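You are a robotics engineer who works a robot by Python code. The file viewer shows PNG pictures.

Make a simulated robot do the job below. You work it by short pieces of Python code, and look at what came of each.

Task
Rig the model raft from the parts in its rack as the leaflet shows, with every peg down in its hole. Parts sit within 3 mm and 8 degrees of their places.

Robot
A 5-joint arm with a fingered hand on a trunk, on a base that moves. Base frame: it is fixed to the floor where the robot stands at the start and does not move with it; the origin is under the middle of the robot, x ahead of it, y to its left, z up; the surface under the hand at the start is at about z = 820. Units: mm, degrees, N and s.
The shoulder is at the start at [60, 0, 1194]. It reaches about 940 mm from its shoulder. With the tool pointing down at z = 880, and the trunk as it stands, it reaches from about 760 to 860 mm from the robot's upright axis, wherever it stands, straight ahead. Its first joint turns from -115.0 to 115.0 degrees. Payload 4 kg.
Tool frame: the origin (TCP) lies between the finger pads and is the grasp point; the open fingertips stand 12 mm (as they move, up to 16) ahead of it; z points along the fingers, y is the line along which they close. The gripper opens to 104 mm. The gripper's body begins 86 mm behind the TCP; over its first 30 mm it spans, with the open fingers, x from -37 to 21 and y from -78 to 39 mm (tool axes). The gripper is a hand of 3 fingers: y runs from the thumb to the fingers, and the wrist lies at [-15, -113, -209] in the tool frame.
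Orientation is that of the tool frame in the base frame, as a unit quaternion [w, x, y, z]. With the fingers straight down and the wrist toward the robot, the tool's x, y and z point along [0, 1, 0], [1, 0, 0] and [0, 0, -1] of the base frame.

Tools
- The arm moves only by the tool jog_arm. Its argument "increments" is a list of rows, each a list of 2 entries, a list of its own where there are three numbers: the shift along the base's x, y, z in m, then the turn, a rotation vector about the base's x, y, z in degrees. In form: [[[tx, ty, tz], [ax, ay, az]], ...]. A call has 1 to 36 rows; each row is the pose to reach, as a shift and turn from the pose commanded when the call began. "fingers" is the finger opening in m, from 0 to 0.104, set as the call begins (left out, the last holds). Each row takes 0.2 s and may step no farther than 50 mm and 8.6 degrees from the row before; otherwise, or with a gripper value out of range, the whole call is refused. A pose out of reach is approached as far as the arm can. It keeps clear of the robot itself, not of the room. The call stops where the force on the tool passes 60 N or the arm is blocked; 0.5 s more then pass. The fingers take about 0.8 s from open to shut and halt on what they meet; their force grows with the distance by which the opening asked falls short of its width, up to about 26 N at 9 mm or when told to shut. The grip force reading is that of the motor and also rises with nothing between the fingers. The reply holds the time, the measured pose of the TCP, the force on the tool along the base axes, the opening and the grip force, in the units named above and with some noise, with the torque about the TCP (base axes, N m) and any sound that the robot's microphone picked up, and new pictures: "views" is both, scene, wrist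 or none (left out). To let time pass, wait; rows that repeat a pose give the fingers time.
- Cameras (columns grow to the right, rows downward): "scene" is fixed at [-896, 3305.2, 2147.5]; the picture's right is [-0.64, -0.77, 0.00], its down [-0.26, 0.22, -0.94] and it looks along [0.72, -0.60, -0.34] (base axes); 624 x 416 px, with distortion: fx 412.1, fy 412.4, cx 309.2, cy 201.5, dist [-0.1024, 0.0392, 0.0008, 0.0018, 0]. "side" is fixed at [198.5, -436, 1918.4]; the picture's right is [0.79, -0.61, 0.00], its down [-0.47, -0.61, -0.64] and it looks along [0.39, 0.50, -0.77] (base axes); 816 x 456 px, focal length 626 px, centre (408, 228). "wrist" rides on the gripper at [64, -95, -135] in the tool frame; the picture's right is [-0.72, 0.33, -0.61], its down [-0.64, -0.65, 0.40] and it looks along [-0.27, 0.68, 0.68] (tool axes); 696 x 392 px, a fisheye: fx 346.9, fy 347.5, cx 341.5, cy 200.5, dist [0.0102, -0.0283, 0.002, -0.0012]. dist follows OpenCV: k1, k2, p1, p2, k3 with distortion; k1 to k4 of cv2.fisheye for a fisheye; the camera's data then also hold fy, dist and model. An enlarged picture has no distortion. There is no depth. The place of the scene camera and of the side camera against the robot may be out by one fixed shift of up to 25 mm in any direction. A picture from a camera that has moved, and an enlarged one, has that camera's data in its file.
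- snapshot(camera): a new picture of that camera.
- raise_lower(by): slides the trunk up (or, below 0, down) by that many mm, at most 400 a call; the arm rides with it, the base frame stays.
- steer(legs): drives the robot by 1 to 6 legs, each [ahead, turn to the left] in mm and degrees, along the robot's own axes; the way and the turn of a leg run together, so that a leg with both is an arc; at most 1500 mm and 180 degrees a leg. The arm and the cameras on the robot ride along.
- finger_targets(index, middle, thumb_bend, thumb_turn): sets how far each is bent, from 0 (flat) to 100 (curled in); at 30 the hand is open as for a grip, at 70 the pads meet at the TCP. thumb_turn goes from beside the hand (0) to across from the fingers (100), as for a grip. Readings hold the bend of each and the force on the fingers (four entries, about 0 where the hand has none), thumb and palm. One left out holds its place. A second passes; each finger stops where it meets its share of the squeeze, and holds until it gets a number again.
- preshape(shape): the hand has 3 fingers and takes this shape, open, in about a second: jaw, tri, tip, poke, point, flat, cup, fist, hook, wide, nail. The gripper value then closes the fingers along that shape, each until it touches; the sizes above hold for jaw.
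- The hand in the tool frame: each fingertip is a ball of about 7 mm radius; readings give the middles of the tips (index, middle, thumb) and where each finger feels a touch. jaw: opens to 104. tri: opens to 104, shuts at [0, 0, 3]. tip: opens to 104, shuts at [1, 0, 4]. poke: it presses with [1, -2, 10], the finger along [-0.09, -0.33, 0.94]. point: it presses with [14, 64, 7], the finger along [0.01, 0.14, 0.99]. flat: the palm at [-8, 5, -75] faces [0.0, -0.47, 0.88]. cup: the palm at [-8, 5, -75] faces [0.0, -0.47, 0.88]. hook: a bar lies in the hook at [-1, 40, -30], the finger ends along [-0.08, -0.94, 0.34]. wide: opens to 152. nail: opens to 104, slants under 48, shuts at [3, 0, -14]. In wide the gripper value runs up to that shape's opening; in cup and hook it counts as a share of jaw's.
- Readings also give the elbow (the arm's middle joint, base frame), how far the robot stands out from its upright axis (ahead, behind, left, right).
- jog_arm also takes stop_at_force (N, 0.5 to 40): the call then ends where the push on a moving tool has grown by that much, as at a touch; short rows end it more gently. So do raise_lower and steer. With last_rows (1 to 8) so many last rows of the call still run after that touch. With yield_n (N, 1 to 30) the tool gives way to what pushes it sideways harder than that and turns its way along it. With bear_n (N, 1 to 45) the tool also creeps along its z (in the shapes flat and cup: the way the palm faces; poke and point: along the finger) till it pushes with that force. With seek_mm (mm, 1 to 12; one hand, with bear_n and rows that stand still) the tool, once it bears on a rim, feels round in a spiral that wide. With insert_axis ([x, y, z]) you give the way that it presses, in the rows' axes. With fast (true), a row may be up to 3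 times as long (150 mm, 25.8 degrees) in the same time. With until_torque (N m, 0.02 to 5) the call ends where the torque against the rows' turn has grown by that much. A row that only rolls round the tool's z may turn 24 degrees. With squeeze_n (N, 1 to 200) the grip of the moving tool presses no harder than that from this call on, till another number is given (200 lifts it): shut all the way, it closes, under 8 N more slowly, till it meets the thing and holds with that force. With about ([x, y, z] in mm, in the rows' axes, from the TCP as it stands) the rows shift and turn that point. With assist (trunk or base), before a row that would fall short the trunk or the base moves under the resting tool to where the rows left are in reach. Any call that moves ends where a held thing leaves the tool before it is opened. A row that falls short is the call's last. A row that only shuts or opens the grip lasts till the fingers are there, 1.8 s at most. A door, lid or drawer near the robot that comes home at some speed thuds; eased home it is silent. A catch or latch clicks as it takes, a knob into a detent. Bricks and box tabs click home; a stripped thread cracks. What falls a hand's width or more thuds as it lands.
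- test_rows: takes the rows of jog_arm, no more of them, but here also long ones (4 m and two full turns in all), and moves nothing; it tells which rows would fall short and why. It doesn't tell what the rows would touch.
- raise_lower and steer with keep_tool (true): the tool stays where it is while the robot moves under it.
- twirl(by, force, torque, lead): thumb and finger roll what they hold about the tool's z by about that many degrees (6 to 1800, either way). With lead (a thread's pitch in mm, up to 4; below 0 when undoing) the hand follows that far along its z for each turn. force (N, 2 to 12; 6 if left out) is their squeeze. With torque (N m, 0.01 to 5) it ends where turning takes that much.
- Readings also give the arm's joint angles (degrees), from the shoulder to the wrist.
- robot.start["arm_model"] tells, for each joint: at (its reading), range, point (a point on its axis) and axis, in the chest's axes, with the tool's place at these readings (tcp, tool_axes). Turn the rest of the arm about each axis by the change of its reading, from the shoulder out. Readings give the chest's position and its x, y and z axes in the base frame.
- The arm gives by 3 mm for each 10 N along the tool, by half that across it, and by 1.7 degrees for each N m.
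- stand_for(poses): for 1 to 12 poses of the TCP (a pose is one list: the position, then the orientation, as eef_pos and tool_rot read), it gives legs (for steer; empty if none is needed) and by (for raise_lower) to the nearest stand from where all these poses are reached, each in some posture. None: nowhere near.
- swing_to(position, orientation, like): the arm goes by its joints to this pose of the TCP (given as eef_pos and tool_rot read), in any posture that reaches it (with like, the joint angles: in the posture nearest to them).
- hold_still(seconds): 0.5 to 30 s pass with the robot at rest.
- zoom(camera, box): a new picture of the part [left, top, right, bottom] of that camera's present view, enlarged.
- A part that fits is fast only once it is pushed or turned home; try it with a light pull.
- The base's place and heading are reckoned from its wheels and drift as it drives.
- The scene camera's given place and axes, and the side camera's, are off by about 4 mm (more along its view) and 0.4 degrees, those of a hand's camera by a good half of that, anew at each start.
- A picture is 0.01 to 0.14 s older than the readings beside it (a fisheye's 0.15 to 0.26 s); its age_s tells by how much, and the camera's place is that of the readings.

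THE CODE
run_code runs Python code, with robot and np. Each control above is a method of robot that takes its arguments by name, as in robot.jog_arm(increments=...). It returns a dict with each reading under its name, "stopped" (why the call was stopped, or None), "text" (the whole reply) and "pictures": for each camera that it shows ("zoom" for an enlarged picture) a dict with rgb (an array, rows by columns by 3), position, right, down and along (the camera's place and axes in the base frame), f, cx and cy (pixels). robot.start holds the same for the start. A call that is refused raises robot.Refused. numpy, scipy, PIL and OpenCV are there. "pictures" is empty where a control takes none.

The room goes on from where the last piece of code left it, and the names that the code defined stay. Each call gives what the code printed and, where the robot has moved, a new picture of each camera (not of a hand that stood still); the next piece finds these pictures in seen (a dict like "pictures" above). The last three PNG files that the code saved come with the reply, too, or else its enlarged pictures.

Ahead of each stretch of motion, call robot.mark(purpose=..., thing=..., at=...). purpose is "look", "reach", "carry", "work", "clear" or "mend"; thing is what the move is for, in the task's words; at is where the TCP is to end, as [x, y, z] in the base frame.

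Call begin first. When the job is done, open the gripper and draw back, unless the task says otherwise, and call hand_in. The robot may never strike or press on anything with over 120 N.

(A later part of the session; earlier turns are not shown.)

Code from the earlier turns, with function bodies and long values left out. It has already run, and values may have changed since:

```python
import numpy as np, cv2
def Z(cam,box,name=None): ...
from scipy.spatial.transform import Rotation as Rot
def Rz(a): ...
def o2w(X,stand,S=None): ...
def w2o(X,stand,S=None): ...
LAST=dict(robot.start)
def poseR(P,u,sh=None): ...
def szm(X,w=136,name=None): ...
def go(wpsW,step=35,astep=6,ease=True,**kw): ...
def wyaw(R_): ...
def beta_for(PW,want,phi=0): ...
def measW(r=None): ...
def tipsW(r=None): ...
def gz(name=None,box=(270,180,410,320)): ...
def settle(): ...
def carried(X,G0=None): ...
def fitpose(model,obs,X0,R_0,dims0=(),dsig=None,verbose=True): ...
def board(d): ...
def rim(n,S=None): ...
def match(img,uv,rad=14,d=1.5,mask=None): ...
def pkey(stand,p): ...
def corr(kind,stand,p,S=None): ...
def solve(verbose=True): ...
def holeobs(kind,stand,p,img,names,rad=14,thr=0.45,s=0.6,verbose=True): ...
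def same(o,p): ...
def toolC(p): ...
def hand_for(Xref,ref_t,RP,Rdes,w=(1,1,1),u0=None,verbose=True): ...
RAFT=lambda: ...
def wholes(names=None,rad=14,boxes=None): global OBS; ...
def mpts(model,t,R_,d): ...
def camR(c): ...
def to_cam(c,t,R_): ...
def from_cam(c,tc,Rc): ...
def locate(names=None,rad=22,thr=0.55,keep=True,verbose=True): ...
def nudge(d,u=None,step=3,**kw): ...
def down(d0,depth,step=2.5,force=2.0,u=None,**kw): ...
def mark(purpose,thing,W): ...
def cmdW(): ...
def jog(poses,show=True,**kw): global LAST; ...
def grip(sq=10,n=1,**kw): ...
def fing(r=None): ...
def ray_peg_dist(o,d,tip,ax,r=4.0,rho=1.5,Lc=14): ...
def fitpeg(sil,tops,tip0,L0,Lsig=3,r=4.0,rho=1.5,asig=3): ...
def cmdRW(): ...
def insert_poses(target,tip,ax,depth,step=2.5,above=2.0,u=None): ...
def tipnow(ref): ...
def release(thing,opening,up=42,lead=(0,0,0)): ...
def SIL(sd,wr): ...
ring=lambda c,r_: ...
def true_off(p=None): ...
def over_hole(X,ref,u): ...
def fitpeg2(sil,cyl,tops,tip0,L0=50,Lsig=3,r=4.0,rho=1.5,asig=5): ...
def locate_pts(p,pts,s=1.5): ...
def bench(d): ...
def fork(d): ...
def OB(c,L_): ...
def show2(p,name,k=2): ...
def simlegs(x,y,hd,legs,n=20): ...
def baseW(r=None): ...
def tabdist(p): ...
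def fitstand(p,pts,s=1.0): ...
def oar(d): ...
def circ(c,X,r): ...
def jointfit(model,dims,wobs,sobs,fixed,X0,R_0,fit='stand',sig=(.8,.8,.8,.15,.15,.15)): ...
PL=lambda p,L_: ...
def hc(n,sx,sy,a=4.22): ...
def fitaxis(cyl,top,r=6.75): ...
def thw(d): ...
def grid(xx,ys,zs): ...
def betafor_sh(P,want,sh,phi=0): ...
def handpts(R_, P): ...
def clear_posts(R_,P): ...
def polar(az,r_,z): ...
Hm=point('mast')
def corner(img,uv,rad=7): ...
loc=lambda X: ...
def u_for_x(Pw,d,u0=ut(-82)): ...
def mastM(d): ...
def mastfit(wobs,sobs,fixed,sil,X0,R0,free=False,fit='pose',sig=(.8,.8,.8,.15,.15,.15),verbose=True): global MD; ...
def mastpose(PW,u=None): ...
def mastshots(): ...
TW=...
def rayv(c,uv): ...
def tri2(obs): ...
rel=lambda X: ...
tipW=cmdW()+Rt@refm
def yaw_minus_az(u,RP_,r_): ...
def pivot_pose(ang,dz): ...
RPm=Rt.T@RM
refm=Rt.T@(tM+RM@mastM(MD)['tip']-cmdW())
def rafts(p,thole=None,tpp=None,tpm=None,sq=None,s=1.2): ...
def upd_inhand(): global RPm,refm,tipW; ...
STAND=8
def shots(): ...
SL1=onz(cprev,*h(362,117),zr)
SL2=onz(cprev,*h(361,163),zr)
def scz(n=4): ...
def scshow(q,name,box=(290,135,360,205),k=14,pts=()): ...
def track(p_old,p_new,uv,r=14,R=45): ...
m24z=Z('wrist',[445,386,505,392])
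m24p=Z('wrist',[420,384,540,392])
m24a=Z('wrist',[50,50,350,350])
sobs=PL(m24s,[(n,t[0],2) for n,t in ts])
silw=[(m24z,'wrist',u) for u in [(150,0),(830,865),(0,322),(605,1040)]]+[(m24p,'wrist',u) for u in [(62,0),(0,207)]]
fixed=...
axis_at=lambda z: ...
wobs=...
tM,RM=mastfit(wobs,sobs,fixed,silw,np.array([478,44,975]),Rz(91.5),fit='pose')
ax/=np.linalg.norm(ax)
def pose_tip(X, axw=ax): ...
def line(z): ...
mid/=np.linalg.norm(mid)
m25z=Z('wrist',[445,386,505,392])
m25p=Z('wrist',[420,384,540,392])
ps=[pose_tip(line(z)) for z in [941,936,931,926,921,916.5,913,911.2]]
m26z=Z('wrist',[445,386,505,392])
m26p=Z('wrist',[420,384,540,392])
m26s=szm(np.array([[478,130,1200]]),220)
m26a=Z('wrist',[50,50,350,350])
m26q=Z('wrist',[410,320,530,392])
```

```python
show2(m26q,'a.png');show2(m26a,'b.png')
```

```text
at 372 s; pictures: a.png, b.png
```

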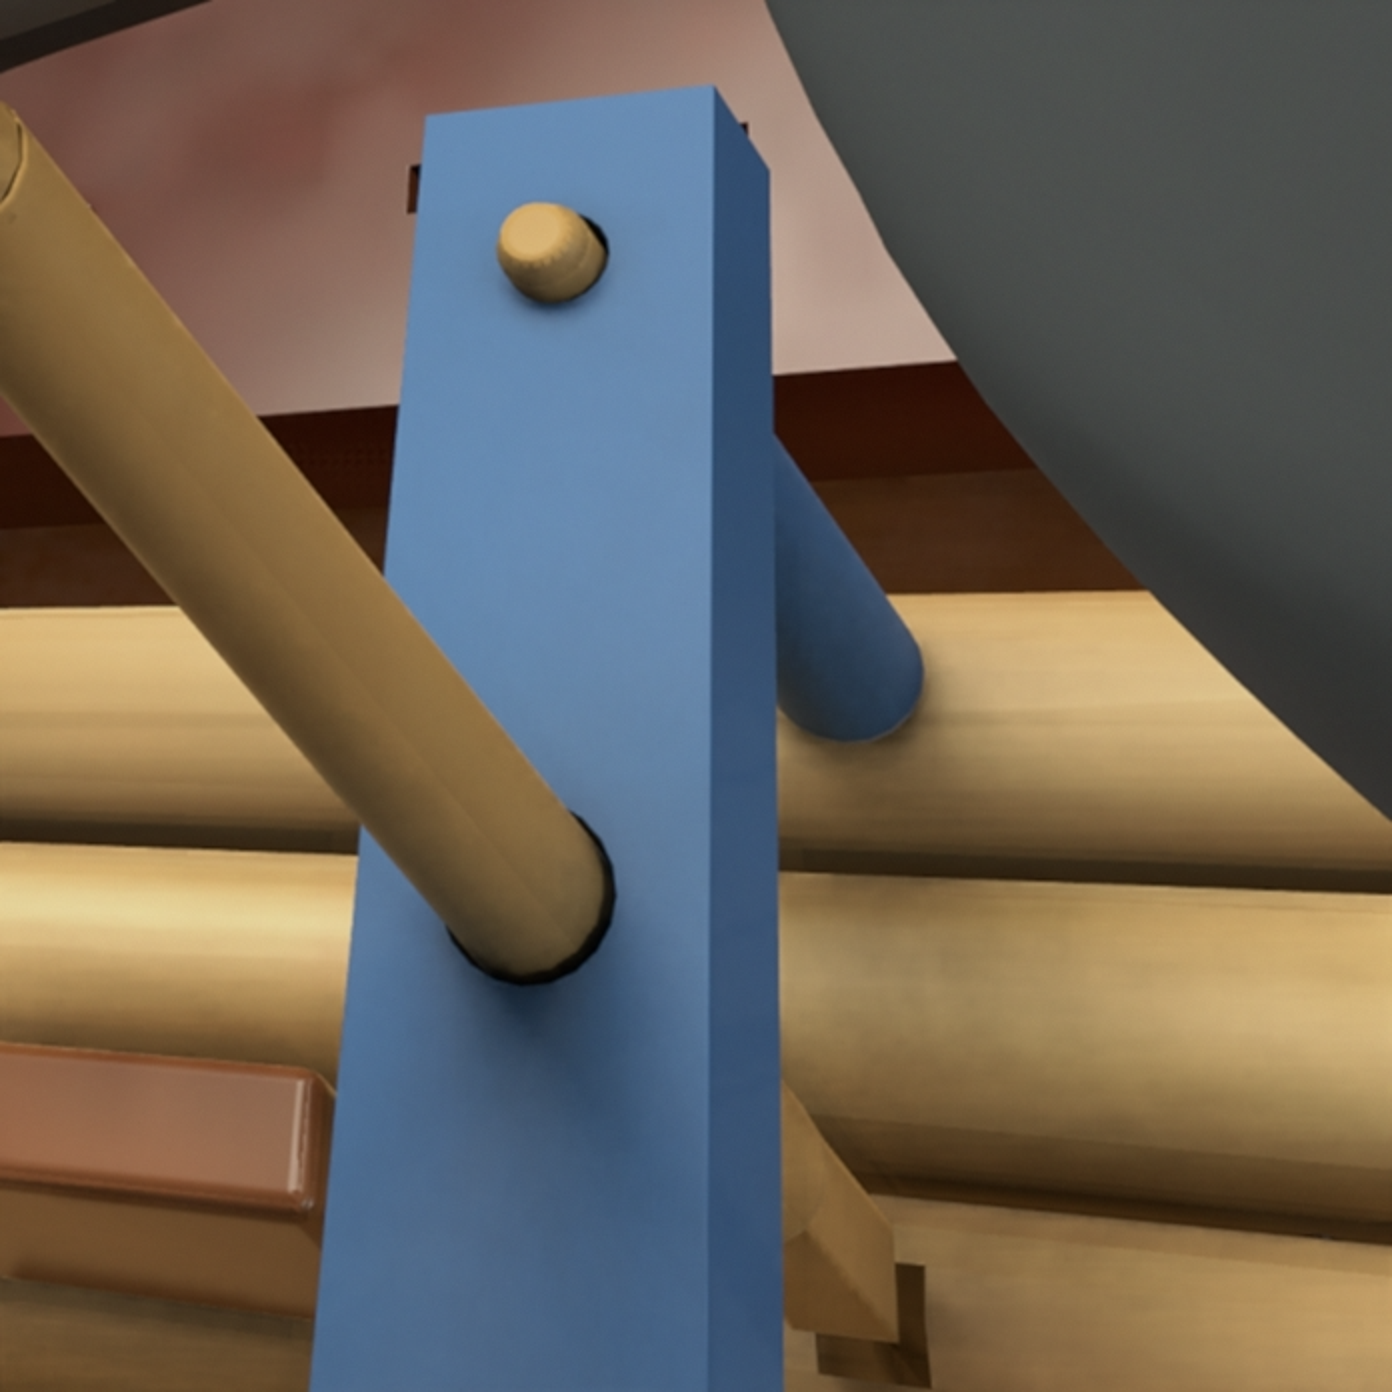

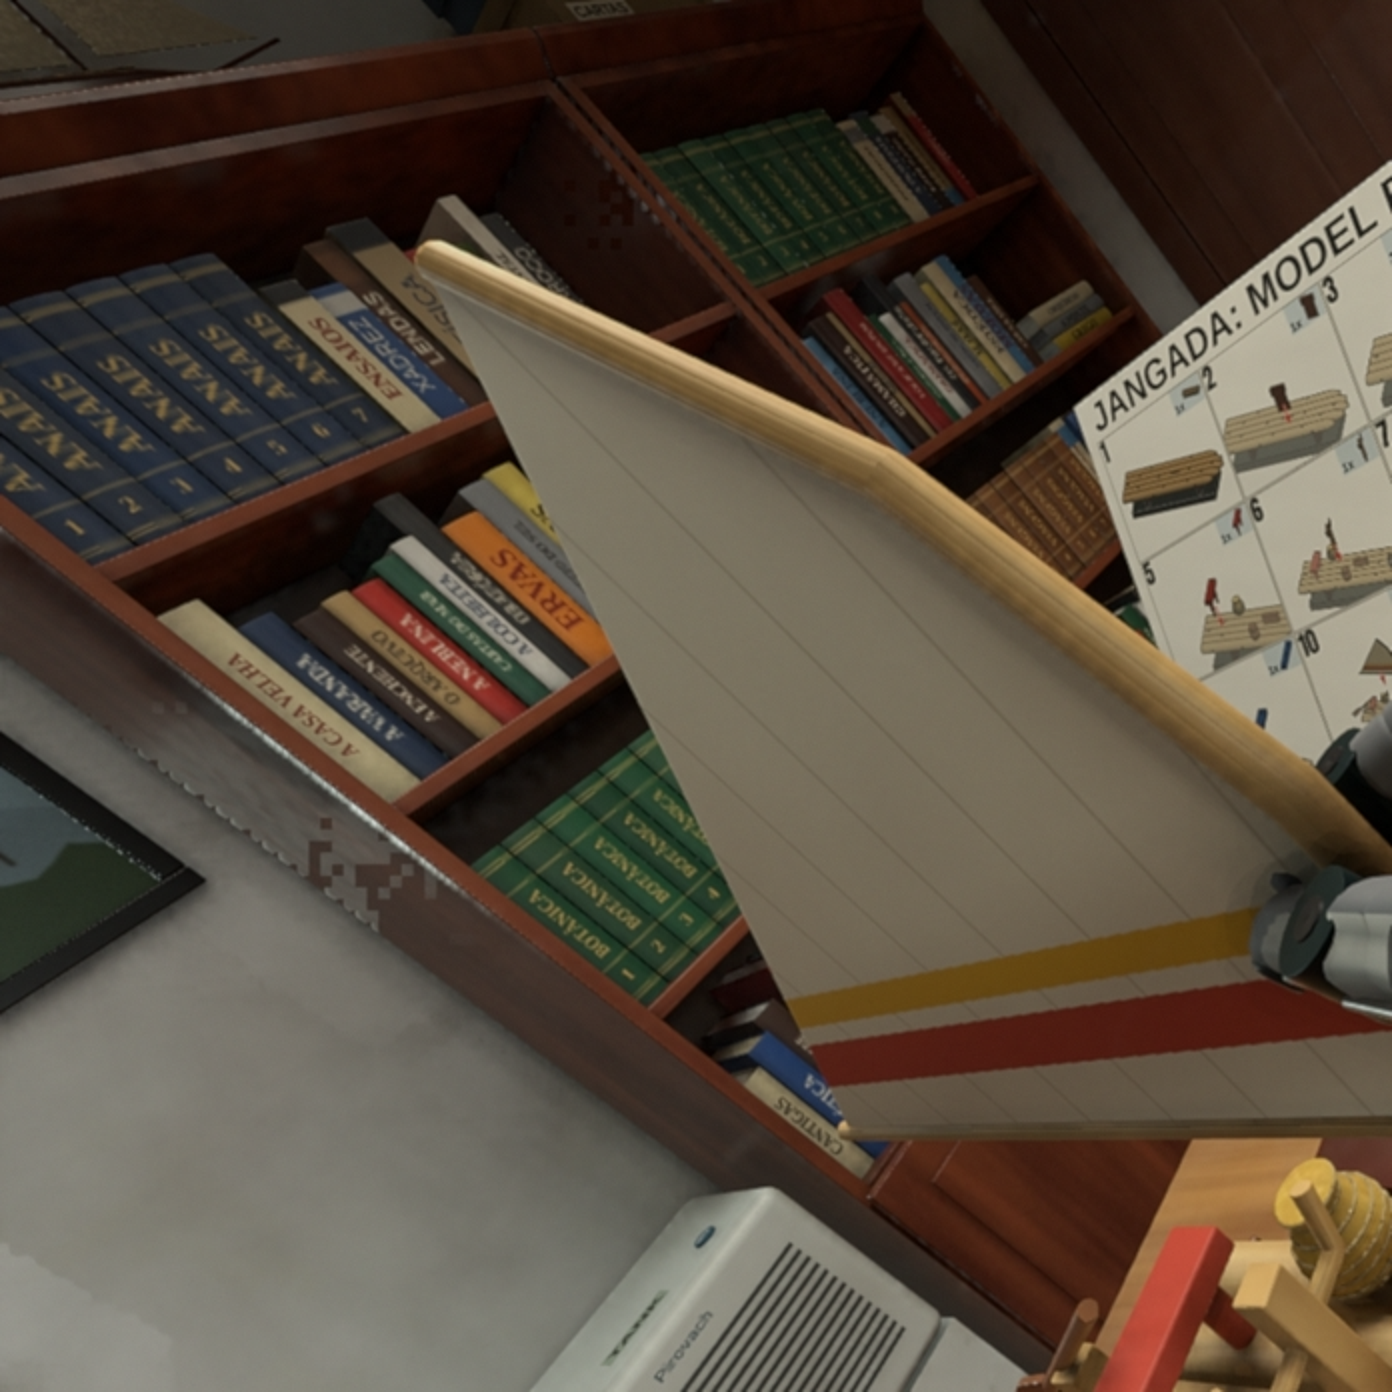

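```python
wobs=PL(m26a,[('top',(434,260),2),('boom',(846,1129),3),('yt',(787,1001),1.5),('rb',(829,1087),1.5)])+PL(m26z,[('mm',(995,1068),2),('mp',(1003,1273),2),('pp',(813,1250),2),('ump',(836,1073),4)])
sobs=PL(m26s,[('top',(829,329),2),('boom',(513,463),2),('yt',(582,443),2),('rb',(541,463),2)])
silw=[(m26q,'wrist',u) for u in [(40,143),(570,810),(0,392),(445,925)]]
fixed=rafts(m26q,(529,893),(427,116),(713,86))+rafts(m26z,None,None,None,[None,(1051,1136),(1062,1356),(860,1328)],s=1.5)+PL(m26q,[(SL1,(408,167),1.5),(SL2,(407,213),1.5)])
tM,RM=mastfit(wobs,sobs,fixed,silw,np.array([477.3,44.6,929]),Rz(91.5),fit='pose')
upd_inhand();print(true_off(m26p))
print('at thwart',axis_at(970.3)-TW['thole'],'at deck',axis_at(908)-Hm)
```

```text
t [478.19  45.05 929.84] rot [ 0.32  0.24 91.75] sd [0.24 0.24 0.55 0.14 0.13 0.14] cam [-1.31 -1.36  0.15 -0.15  0.07 -0.06] stand [13.18 40.38  3.08] rms 0.66 max 1.7
[-1.6 -1.7  0.2 -1.   0.4 -0.4 -0.3 -0.1 -0.3  0.5 -0.3 -0.  -0.1  0.2 -0.6  0.7 -0.1 -0.2  0.9 -0.1 -0.1 -0.7  0.4  0.3 -0.4  0.7  1.2 -0.7  0.5 -0.2 -0.9
 -0.4  0.2 -0.3  1.4  0.4  0.  -0.1  0.3  0.3 -0.   0.4 -0.1 -0.6 -0.7 -0.1  0.9  1.3  0.6  1.3]
u [ 0.98  0.07 -0.18] ref [-187.26  -14.29   16.9 ] tip [478.1   44.97 912.13]
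(array([-0.53, -1.75,  0.63]), array([-0.48, -0.59,  1.32]))
at thwart [0.66 0.58 0.  ] at deck [ 0.81  0.39 -0.23]
at 372 s; pictures: none, as the robot has not moved
```

```python
r=down([-0.8,-0.6,-1.0],3.0,step=1.2,force=1.8);settle()
print(cmdW(),LAST['mean force'])
m27z=Z('wrist',[452,388,512,392]);show2(m27z,'b.png')
```

```text
t 373.5 stop None P [ 462.6   27.2 1096.4] dP [-0.28  0.29 -0.38] dR [ 0.05  0.16 -0.12] yaw -4.2 F [0.2, -0.1, -0.2] open 1.3 grip 15.4 ff [6.7, 5.4, 0.0, 0.0, 12.1, 0.0]
[ 480.12   62.71 1096.78] [0.14, -0.1, -0.28]
at 374 s; pictures: scene, wrist, side, b.png
```

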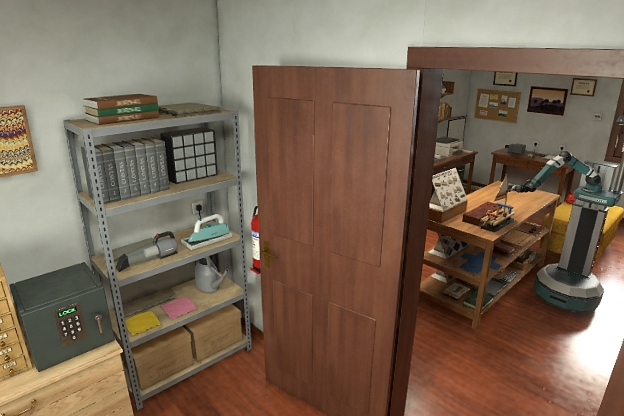

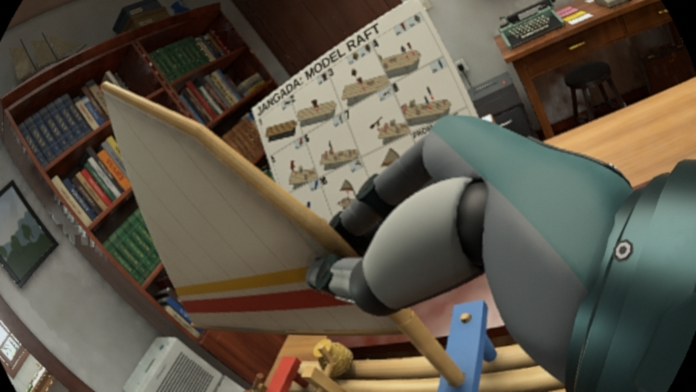

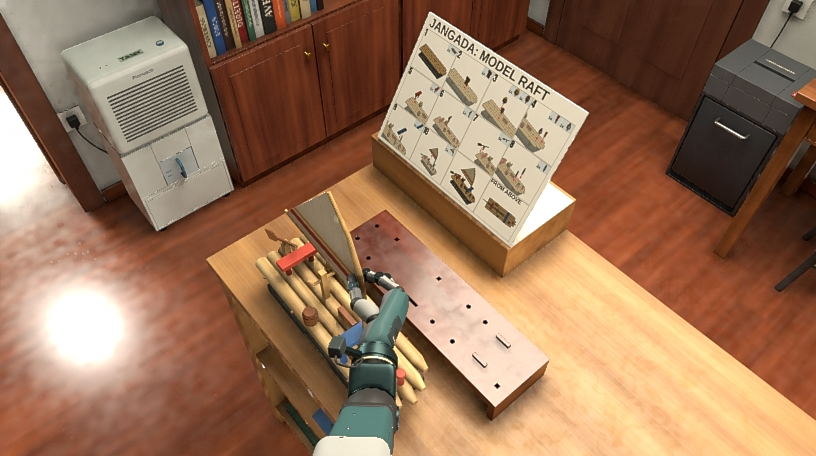

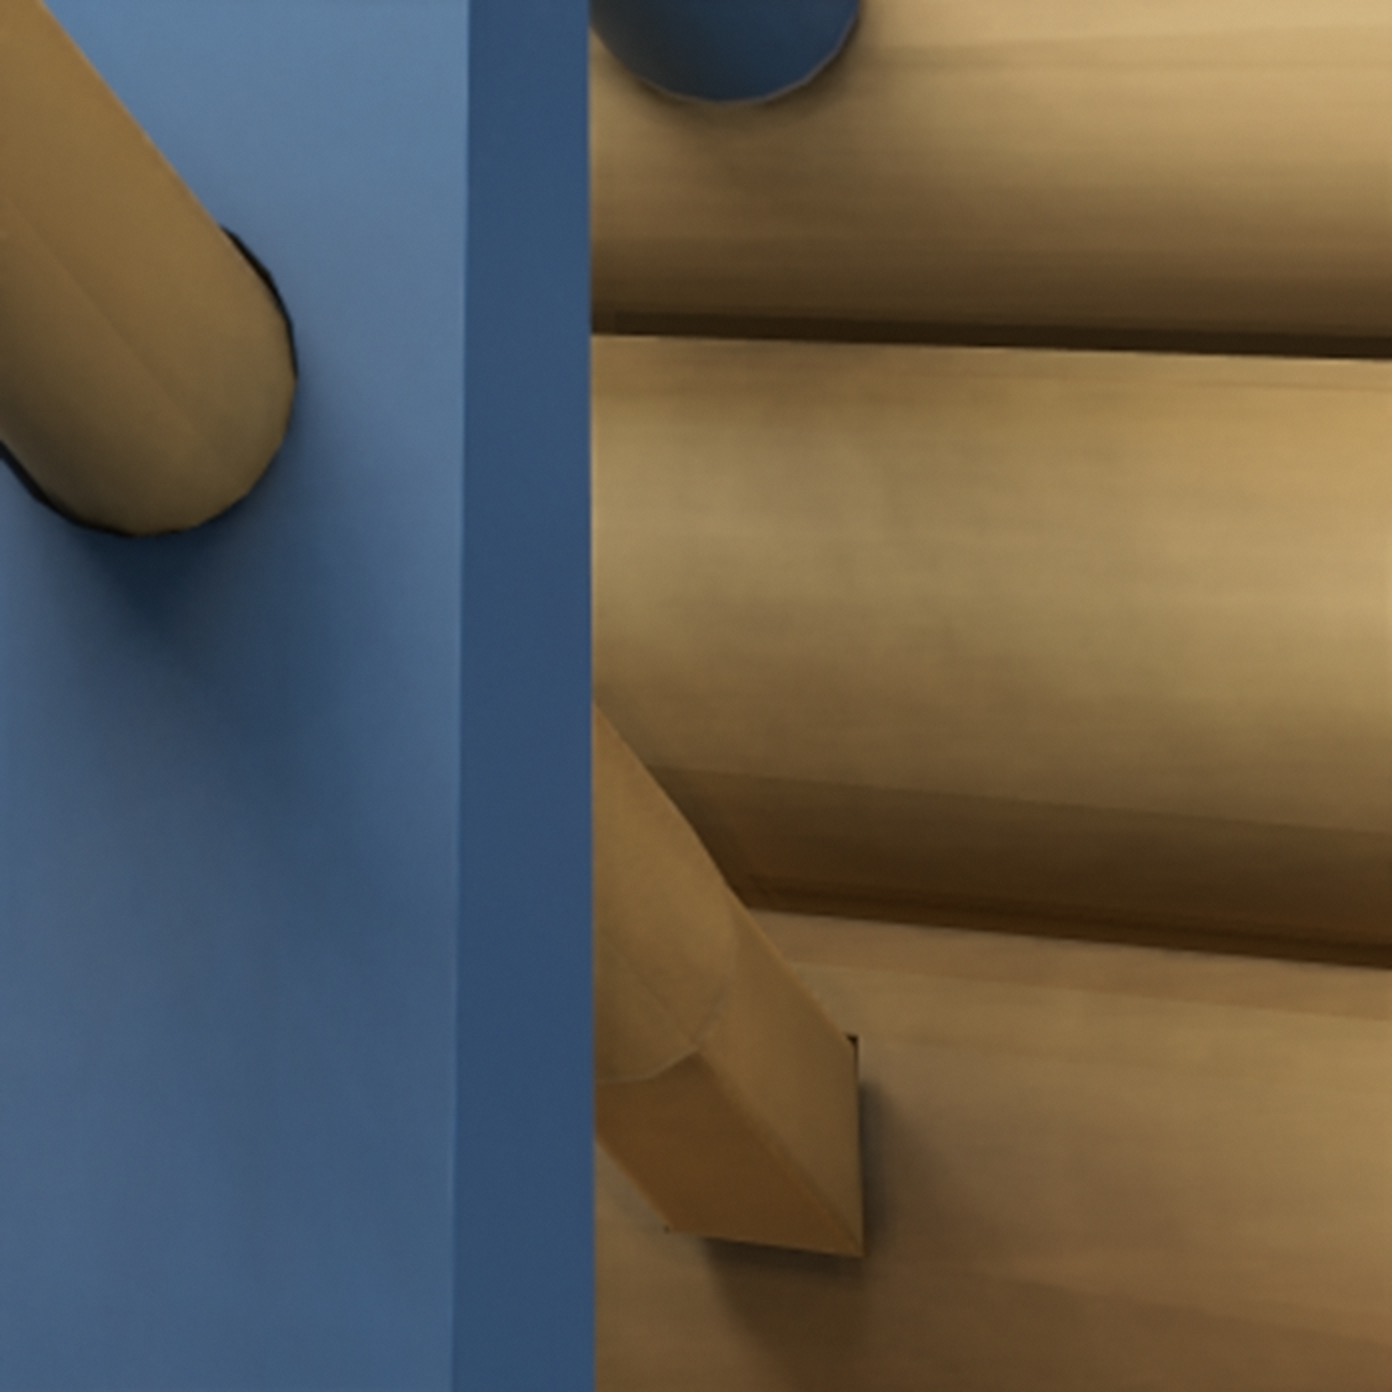

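```python
r=nudge(np.array([0.6,0.35,0.0]),step=0.4);settle()
print(cmdW(),LAST['mean force'])
m28z=Z('wrist',[452,388,512,392]);show2(m28z,'b.png')
```

```text
t 374.5 stop None P [ 462.6   27.2 1096.5] dP [-0.9  -0.03 -0.28] dR [ 0.17  0.27 -0.11] yaw -4.2 F [-0.1, -0.2, -0.6] open 1.3 grip 14.7 ff [6.8, 5.3, 0.0, 0.0, 12.1, 0.0]
[ 480.72   63.06 1096.78] [0.08, -0.48, -0.57]
at 375 s; pictures: scene, wrist, side, b.png
```

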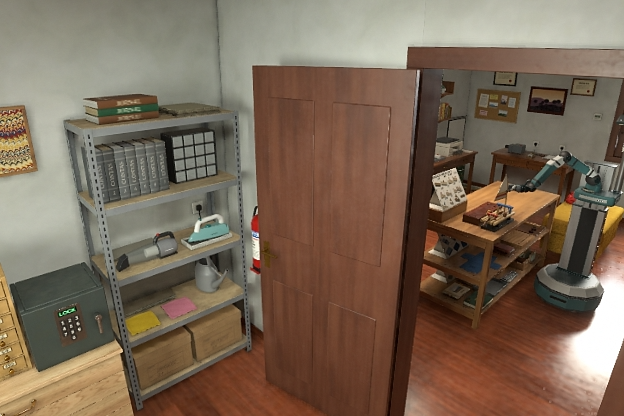

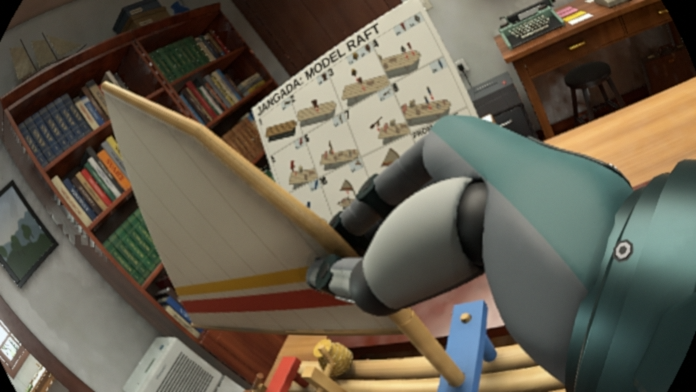

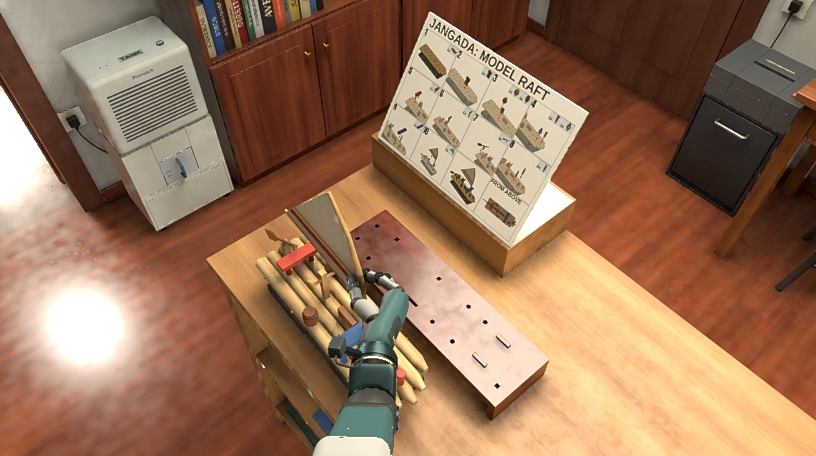

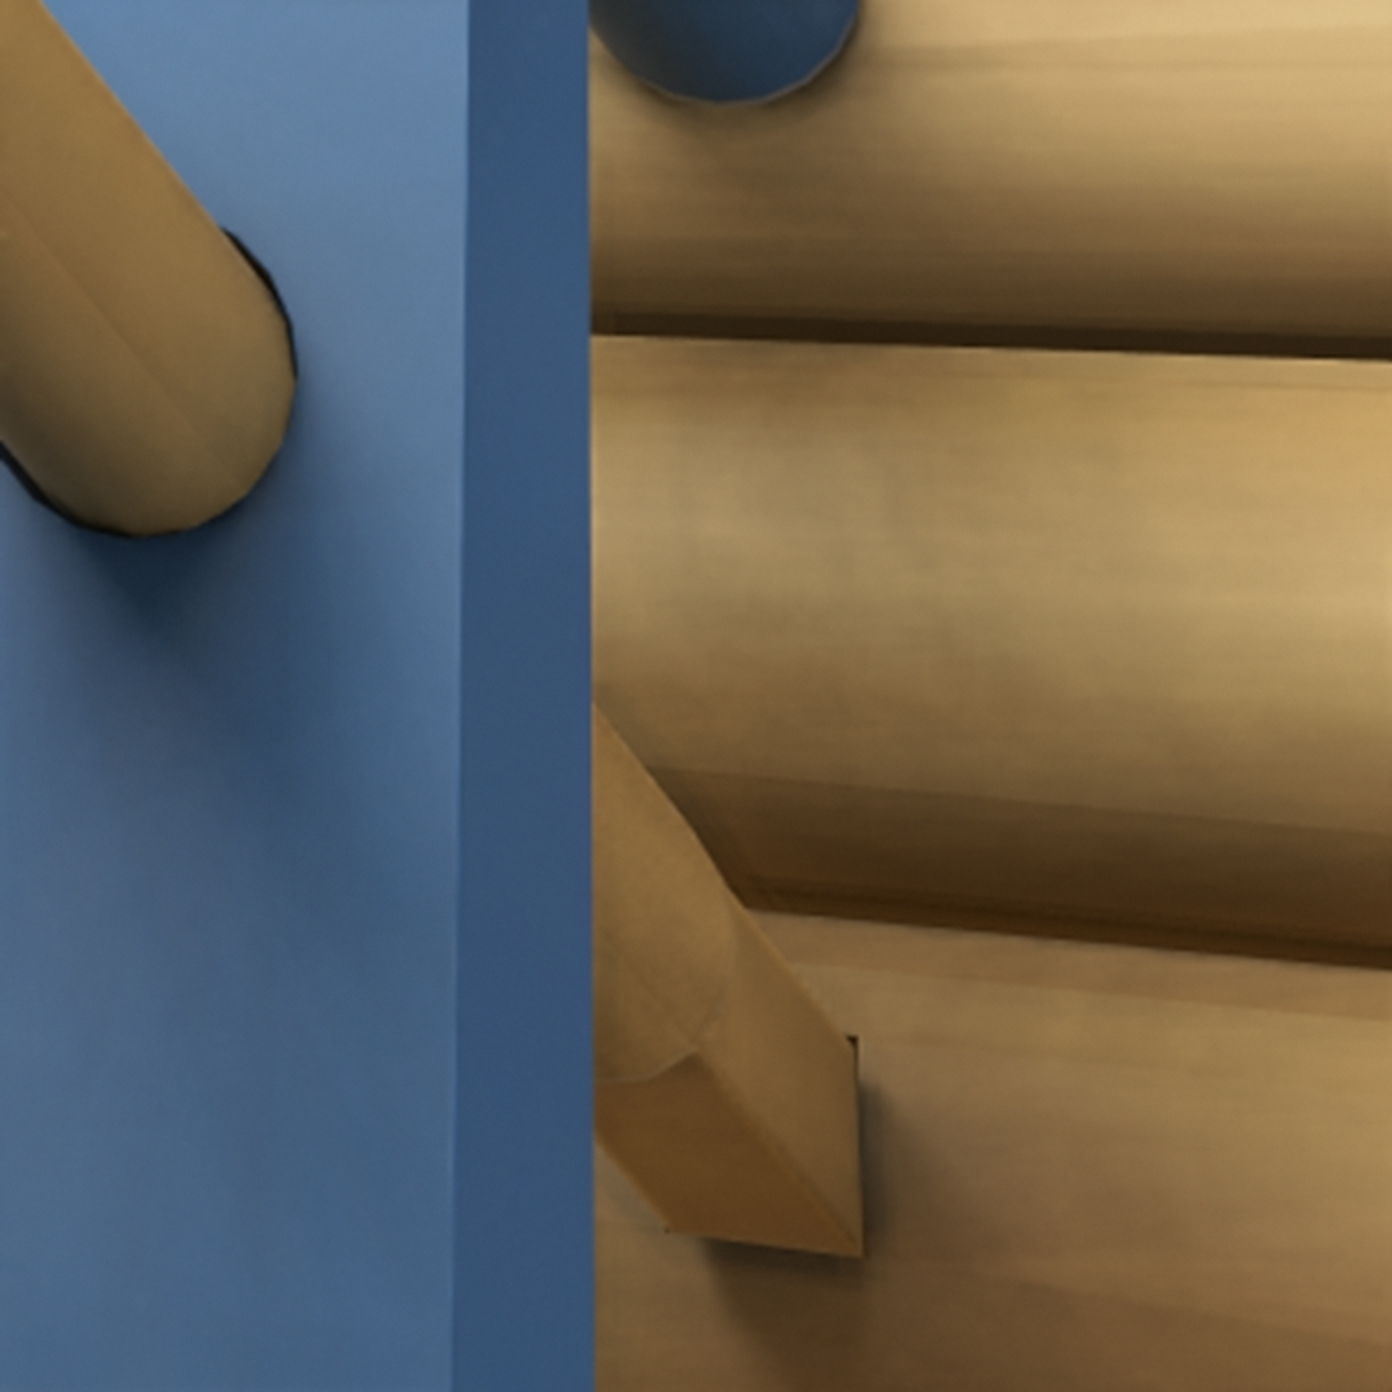

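```python
r=nudge(np.array([0.5,0.35,0.0]),step=0.35);settle()
print(cmdW(),LAST['mean force'])
m29z=Z('wrist',[452,388,512,392]);show2(m29z,'b.png')
print(m26z['position'],m27z['position'],m28z['position'],m29z['position'])
```

```text
t 375.6 stop None P [ 465.    28.  1096.7] dP [ 0.98  0.45 -0.08] dR [0.16 0.16 0.03] yaw -4.1 F [1.4, -0.1, -0.9] open 0.7 grip 15.2 ff [6.2, 5.8, 0.0, 0.0, 11.9, 0.0]
[ 481.22   63.41 1096.78] [0.32, 0.11, -0.59]
[ 355.7  -86.1 1182.2] [ 355.1  -87.8 1180.5] [ 355.1  -87.8 1180.5] [ 354.9  -87.5 1179.8]
at 376 s; pictures: scene, wrist, side, b.png
```

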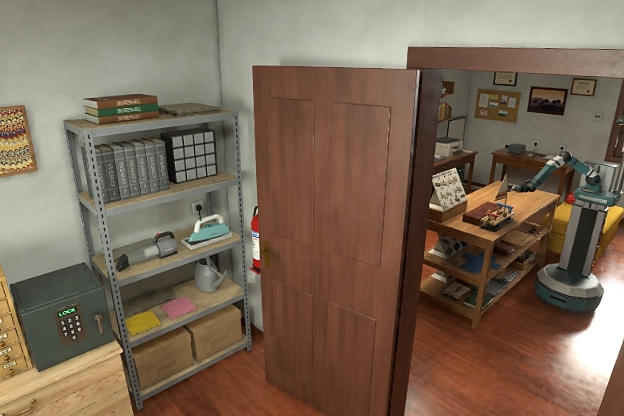

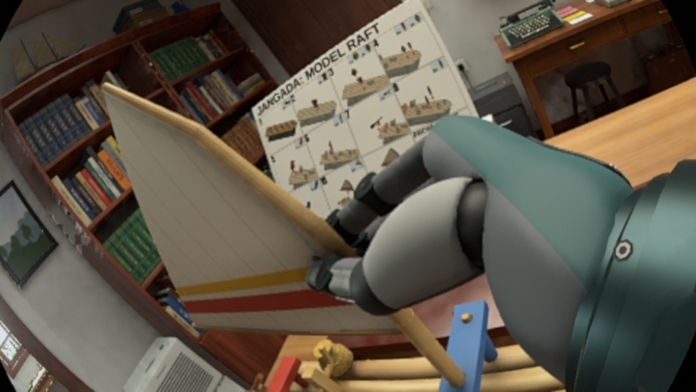

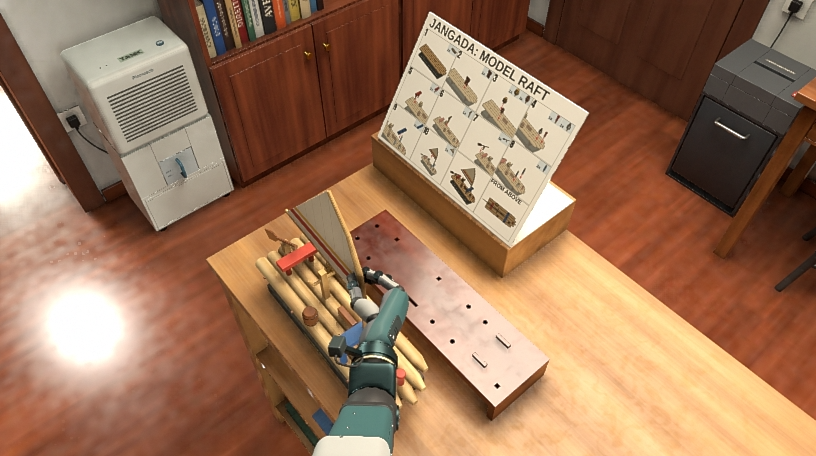

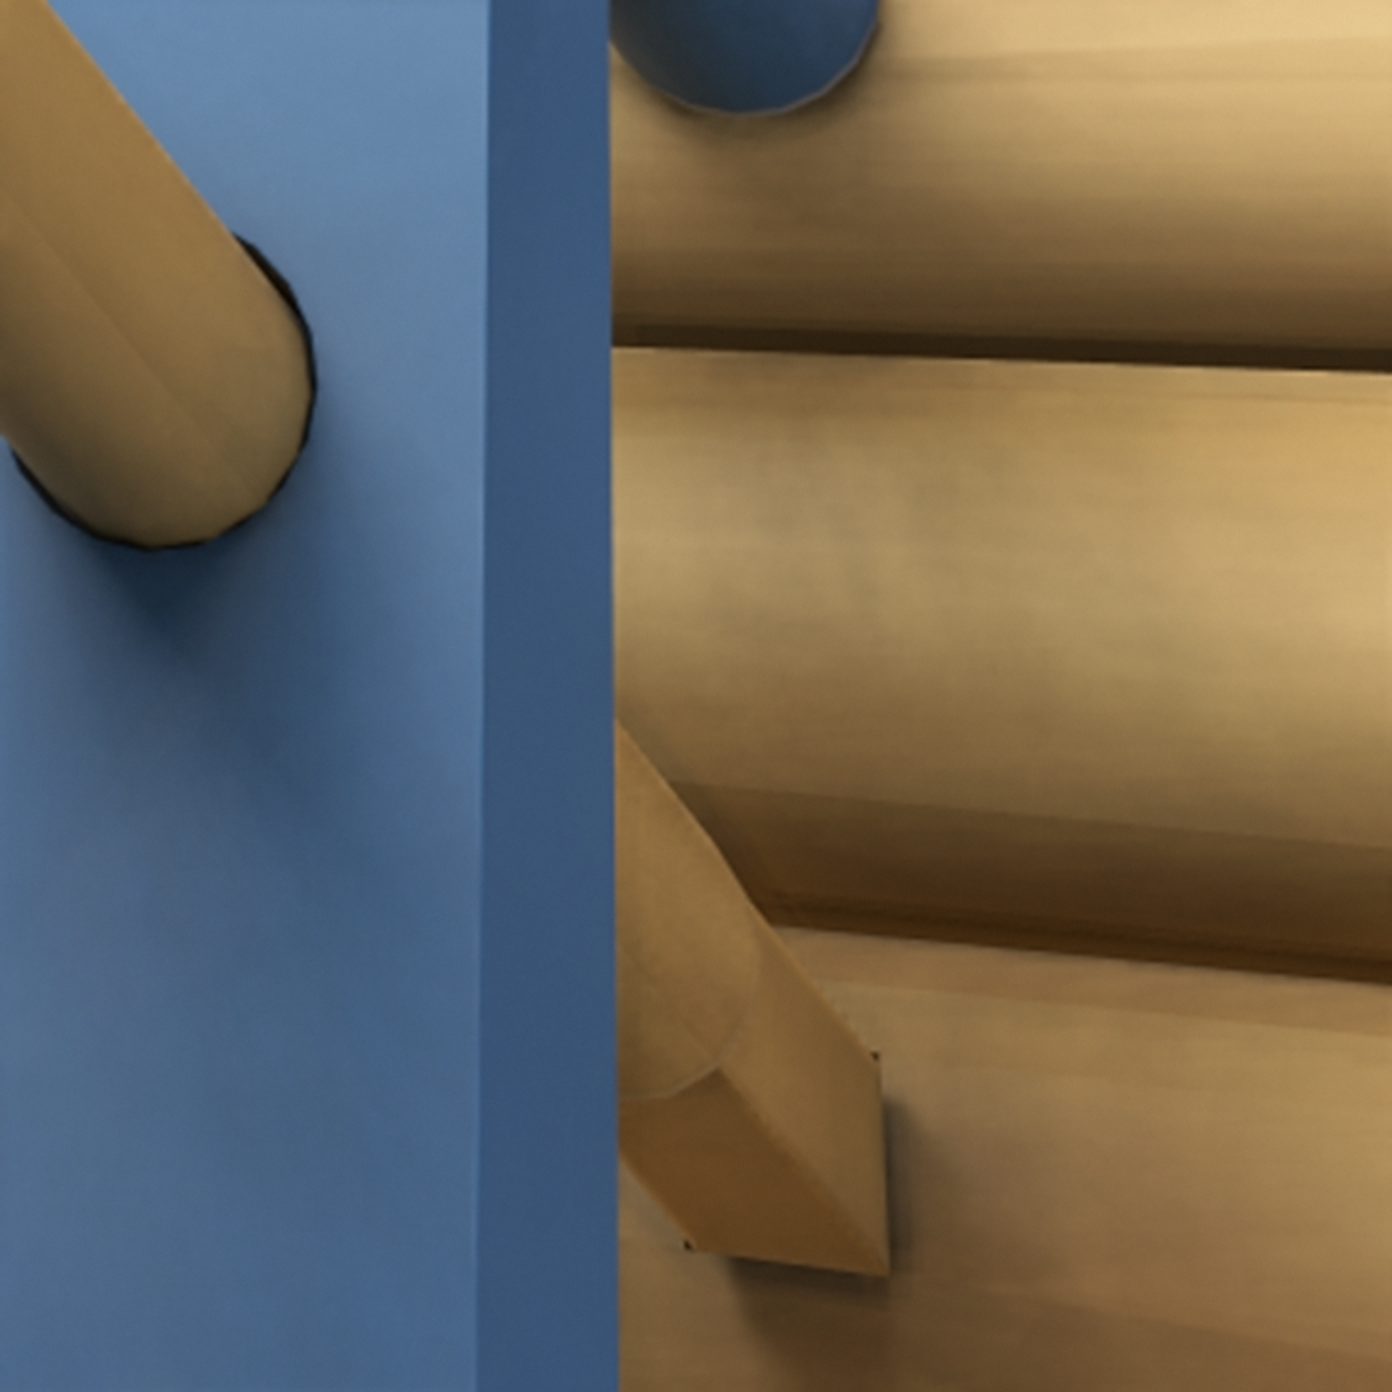

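```python
r=down([0,0,-1.0],7.0,step=1.5,force=2.0);settle()
print(cmdW(),LAST['mean force'])
m30z=Z('wrist',[452,388,512,392]);show2(m30z,'b.png')
```

```text
t 377.5 stop None P [ 463.5   27.4 1089.9] dP [-0.52 -0.15  0.12] dR [ 0.22  0.21 -0.04] yaw -4.2 F [0.9, 0.4, -0.8] open 1.2 grip 15.1 ff [6.6, 5.8, 0.0, 0.0, 12.5, 0.1]
[ 481.22   63.41 1089.78] [-0.1, -0.39, -0.21]
at 378 s; pictures: scene, wrist, side, b.png
```

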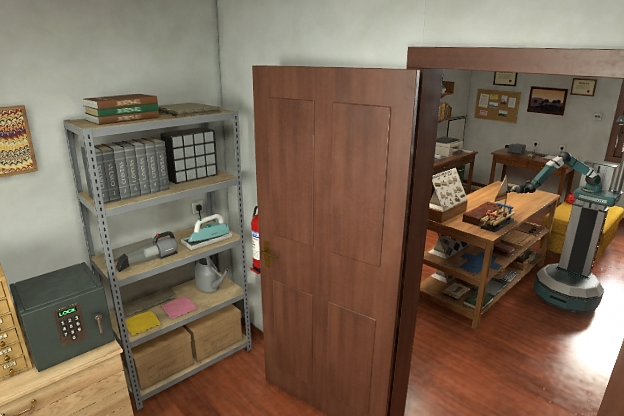

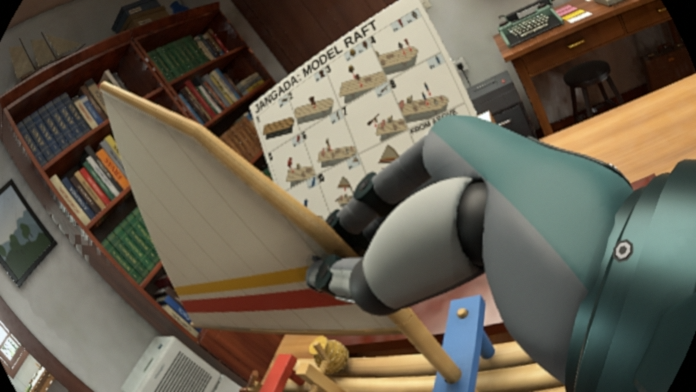

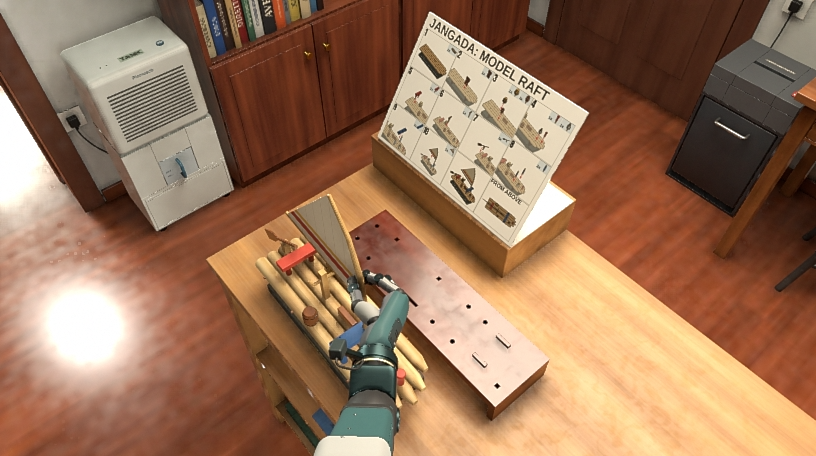

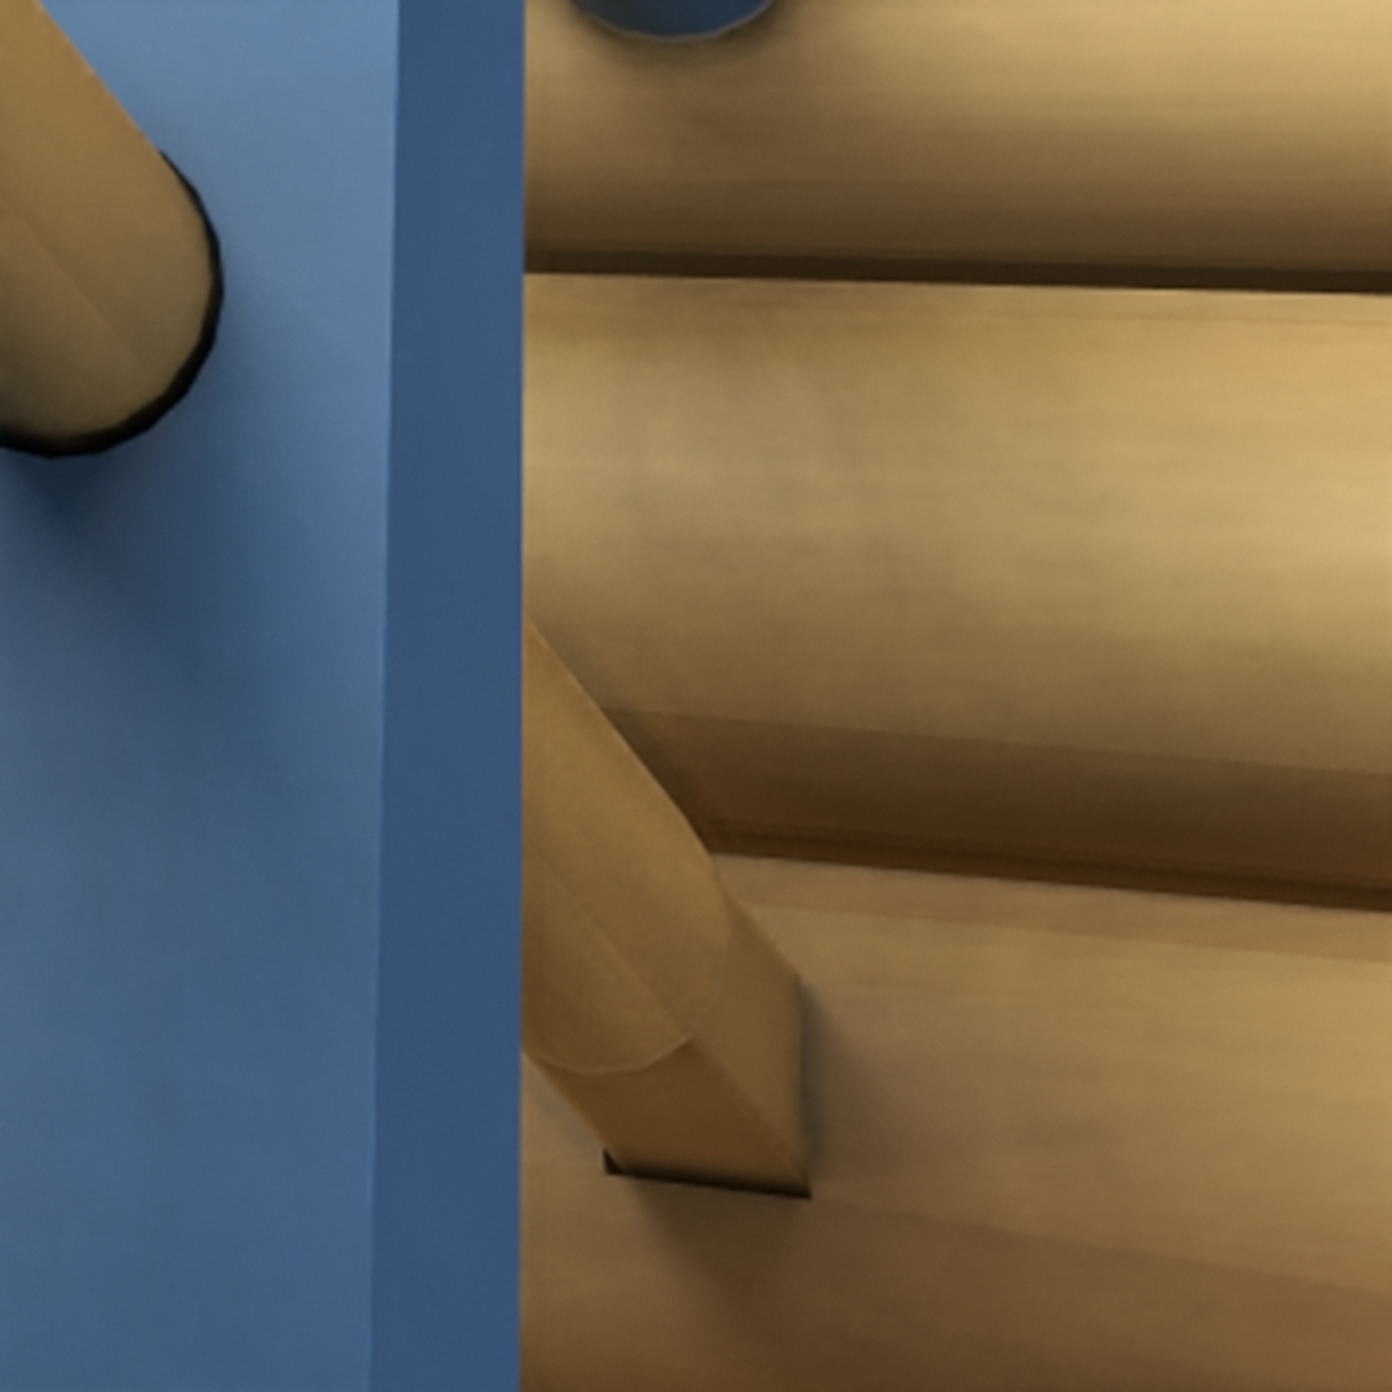

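```python
r=down([0,0,-2.5],16.0,step=2.0,force=4.0);settle()
print(cmdW(),LAST['mean force'])
m31z=Z('wrist',[440,388,500,392]);show2(m31z,'b.png')
m31q=Z('wrist',[395,300,525,392]);show2(m31q,'a.png')
```

```text
t 380.4 stop stopped in row 8: the force on the tool changed by as much as was asked; the commanded pose now lies on the row's line, as far along as the tool got P [ 464.3   27.5 1076.9] dP [ 0.28 -0.05  0.  ] dR [ 0.27 -0.08 -0.06] yaw -4.2 F [0.1, 0.4, 0.2] open 0.4 grip 15.7 ff [7.1, 5.8, 0.0, 0.0, 13.0, 0.0]
[ 481.22   63.41 1076.9 ] [0.1, 0.59, 1.68]
at 381 s; pictures: scene, wrist, side, b.png, a.png
```

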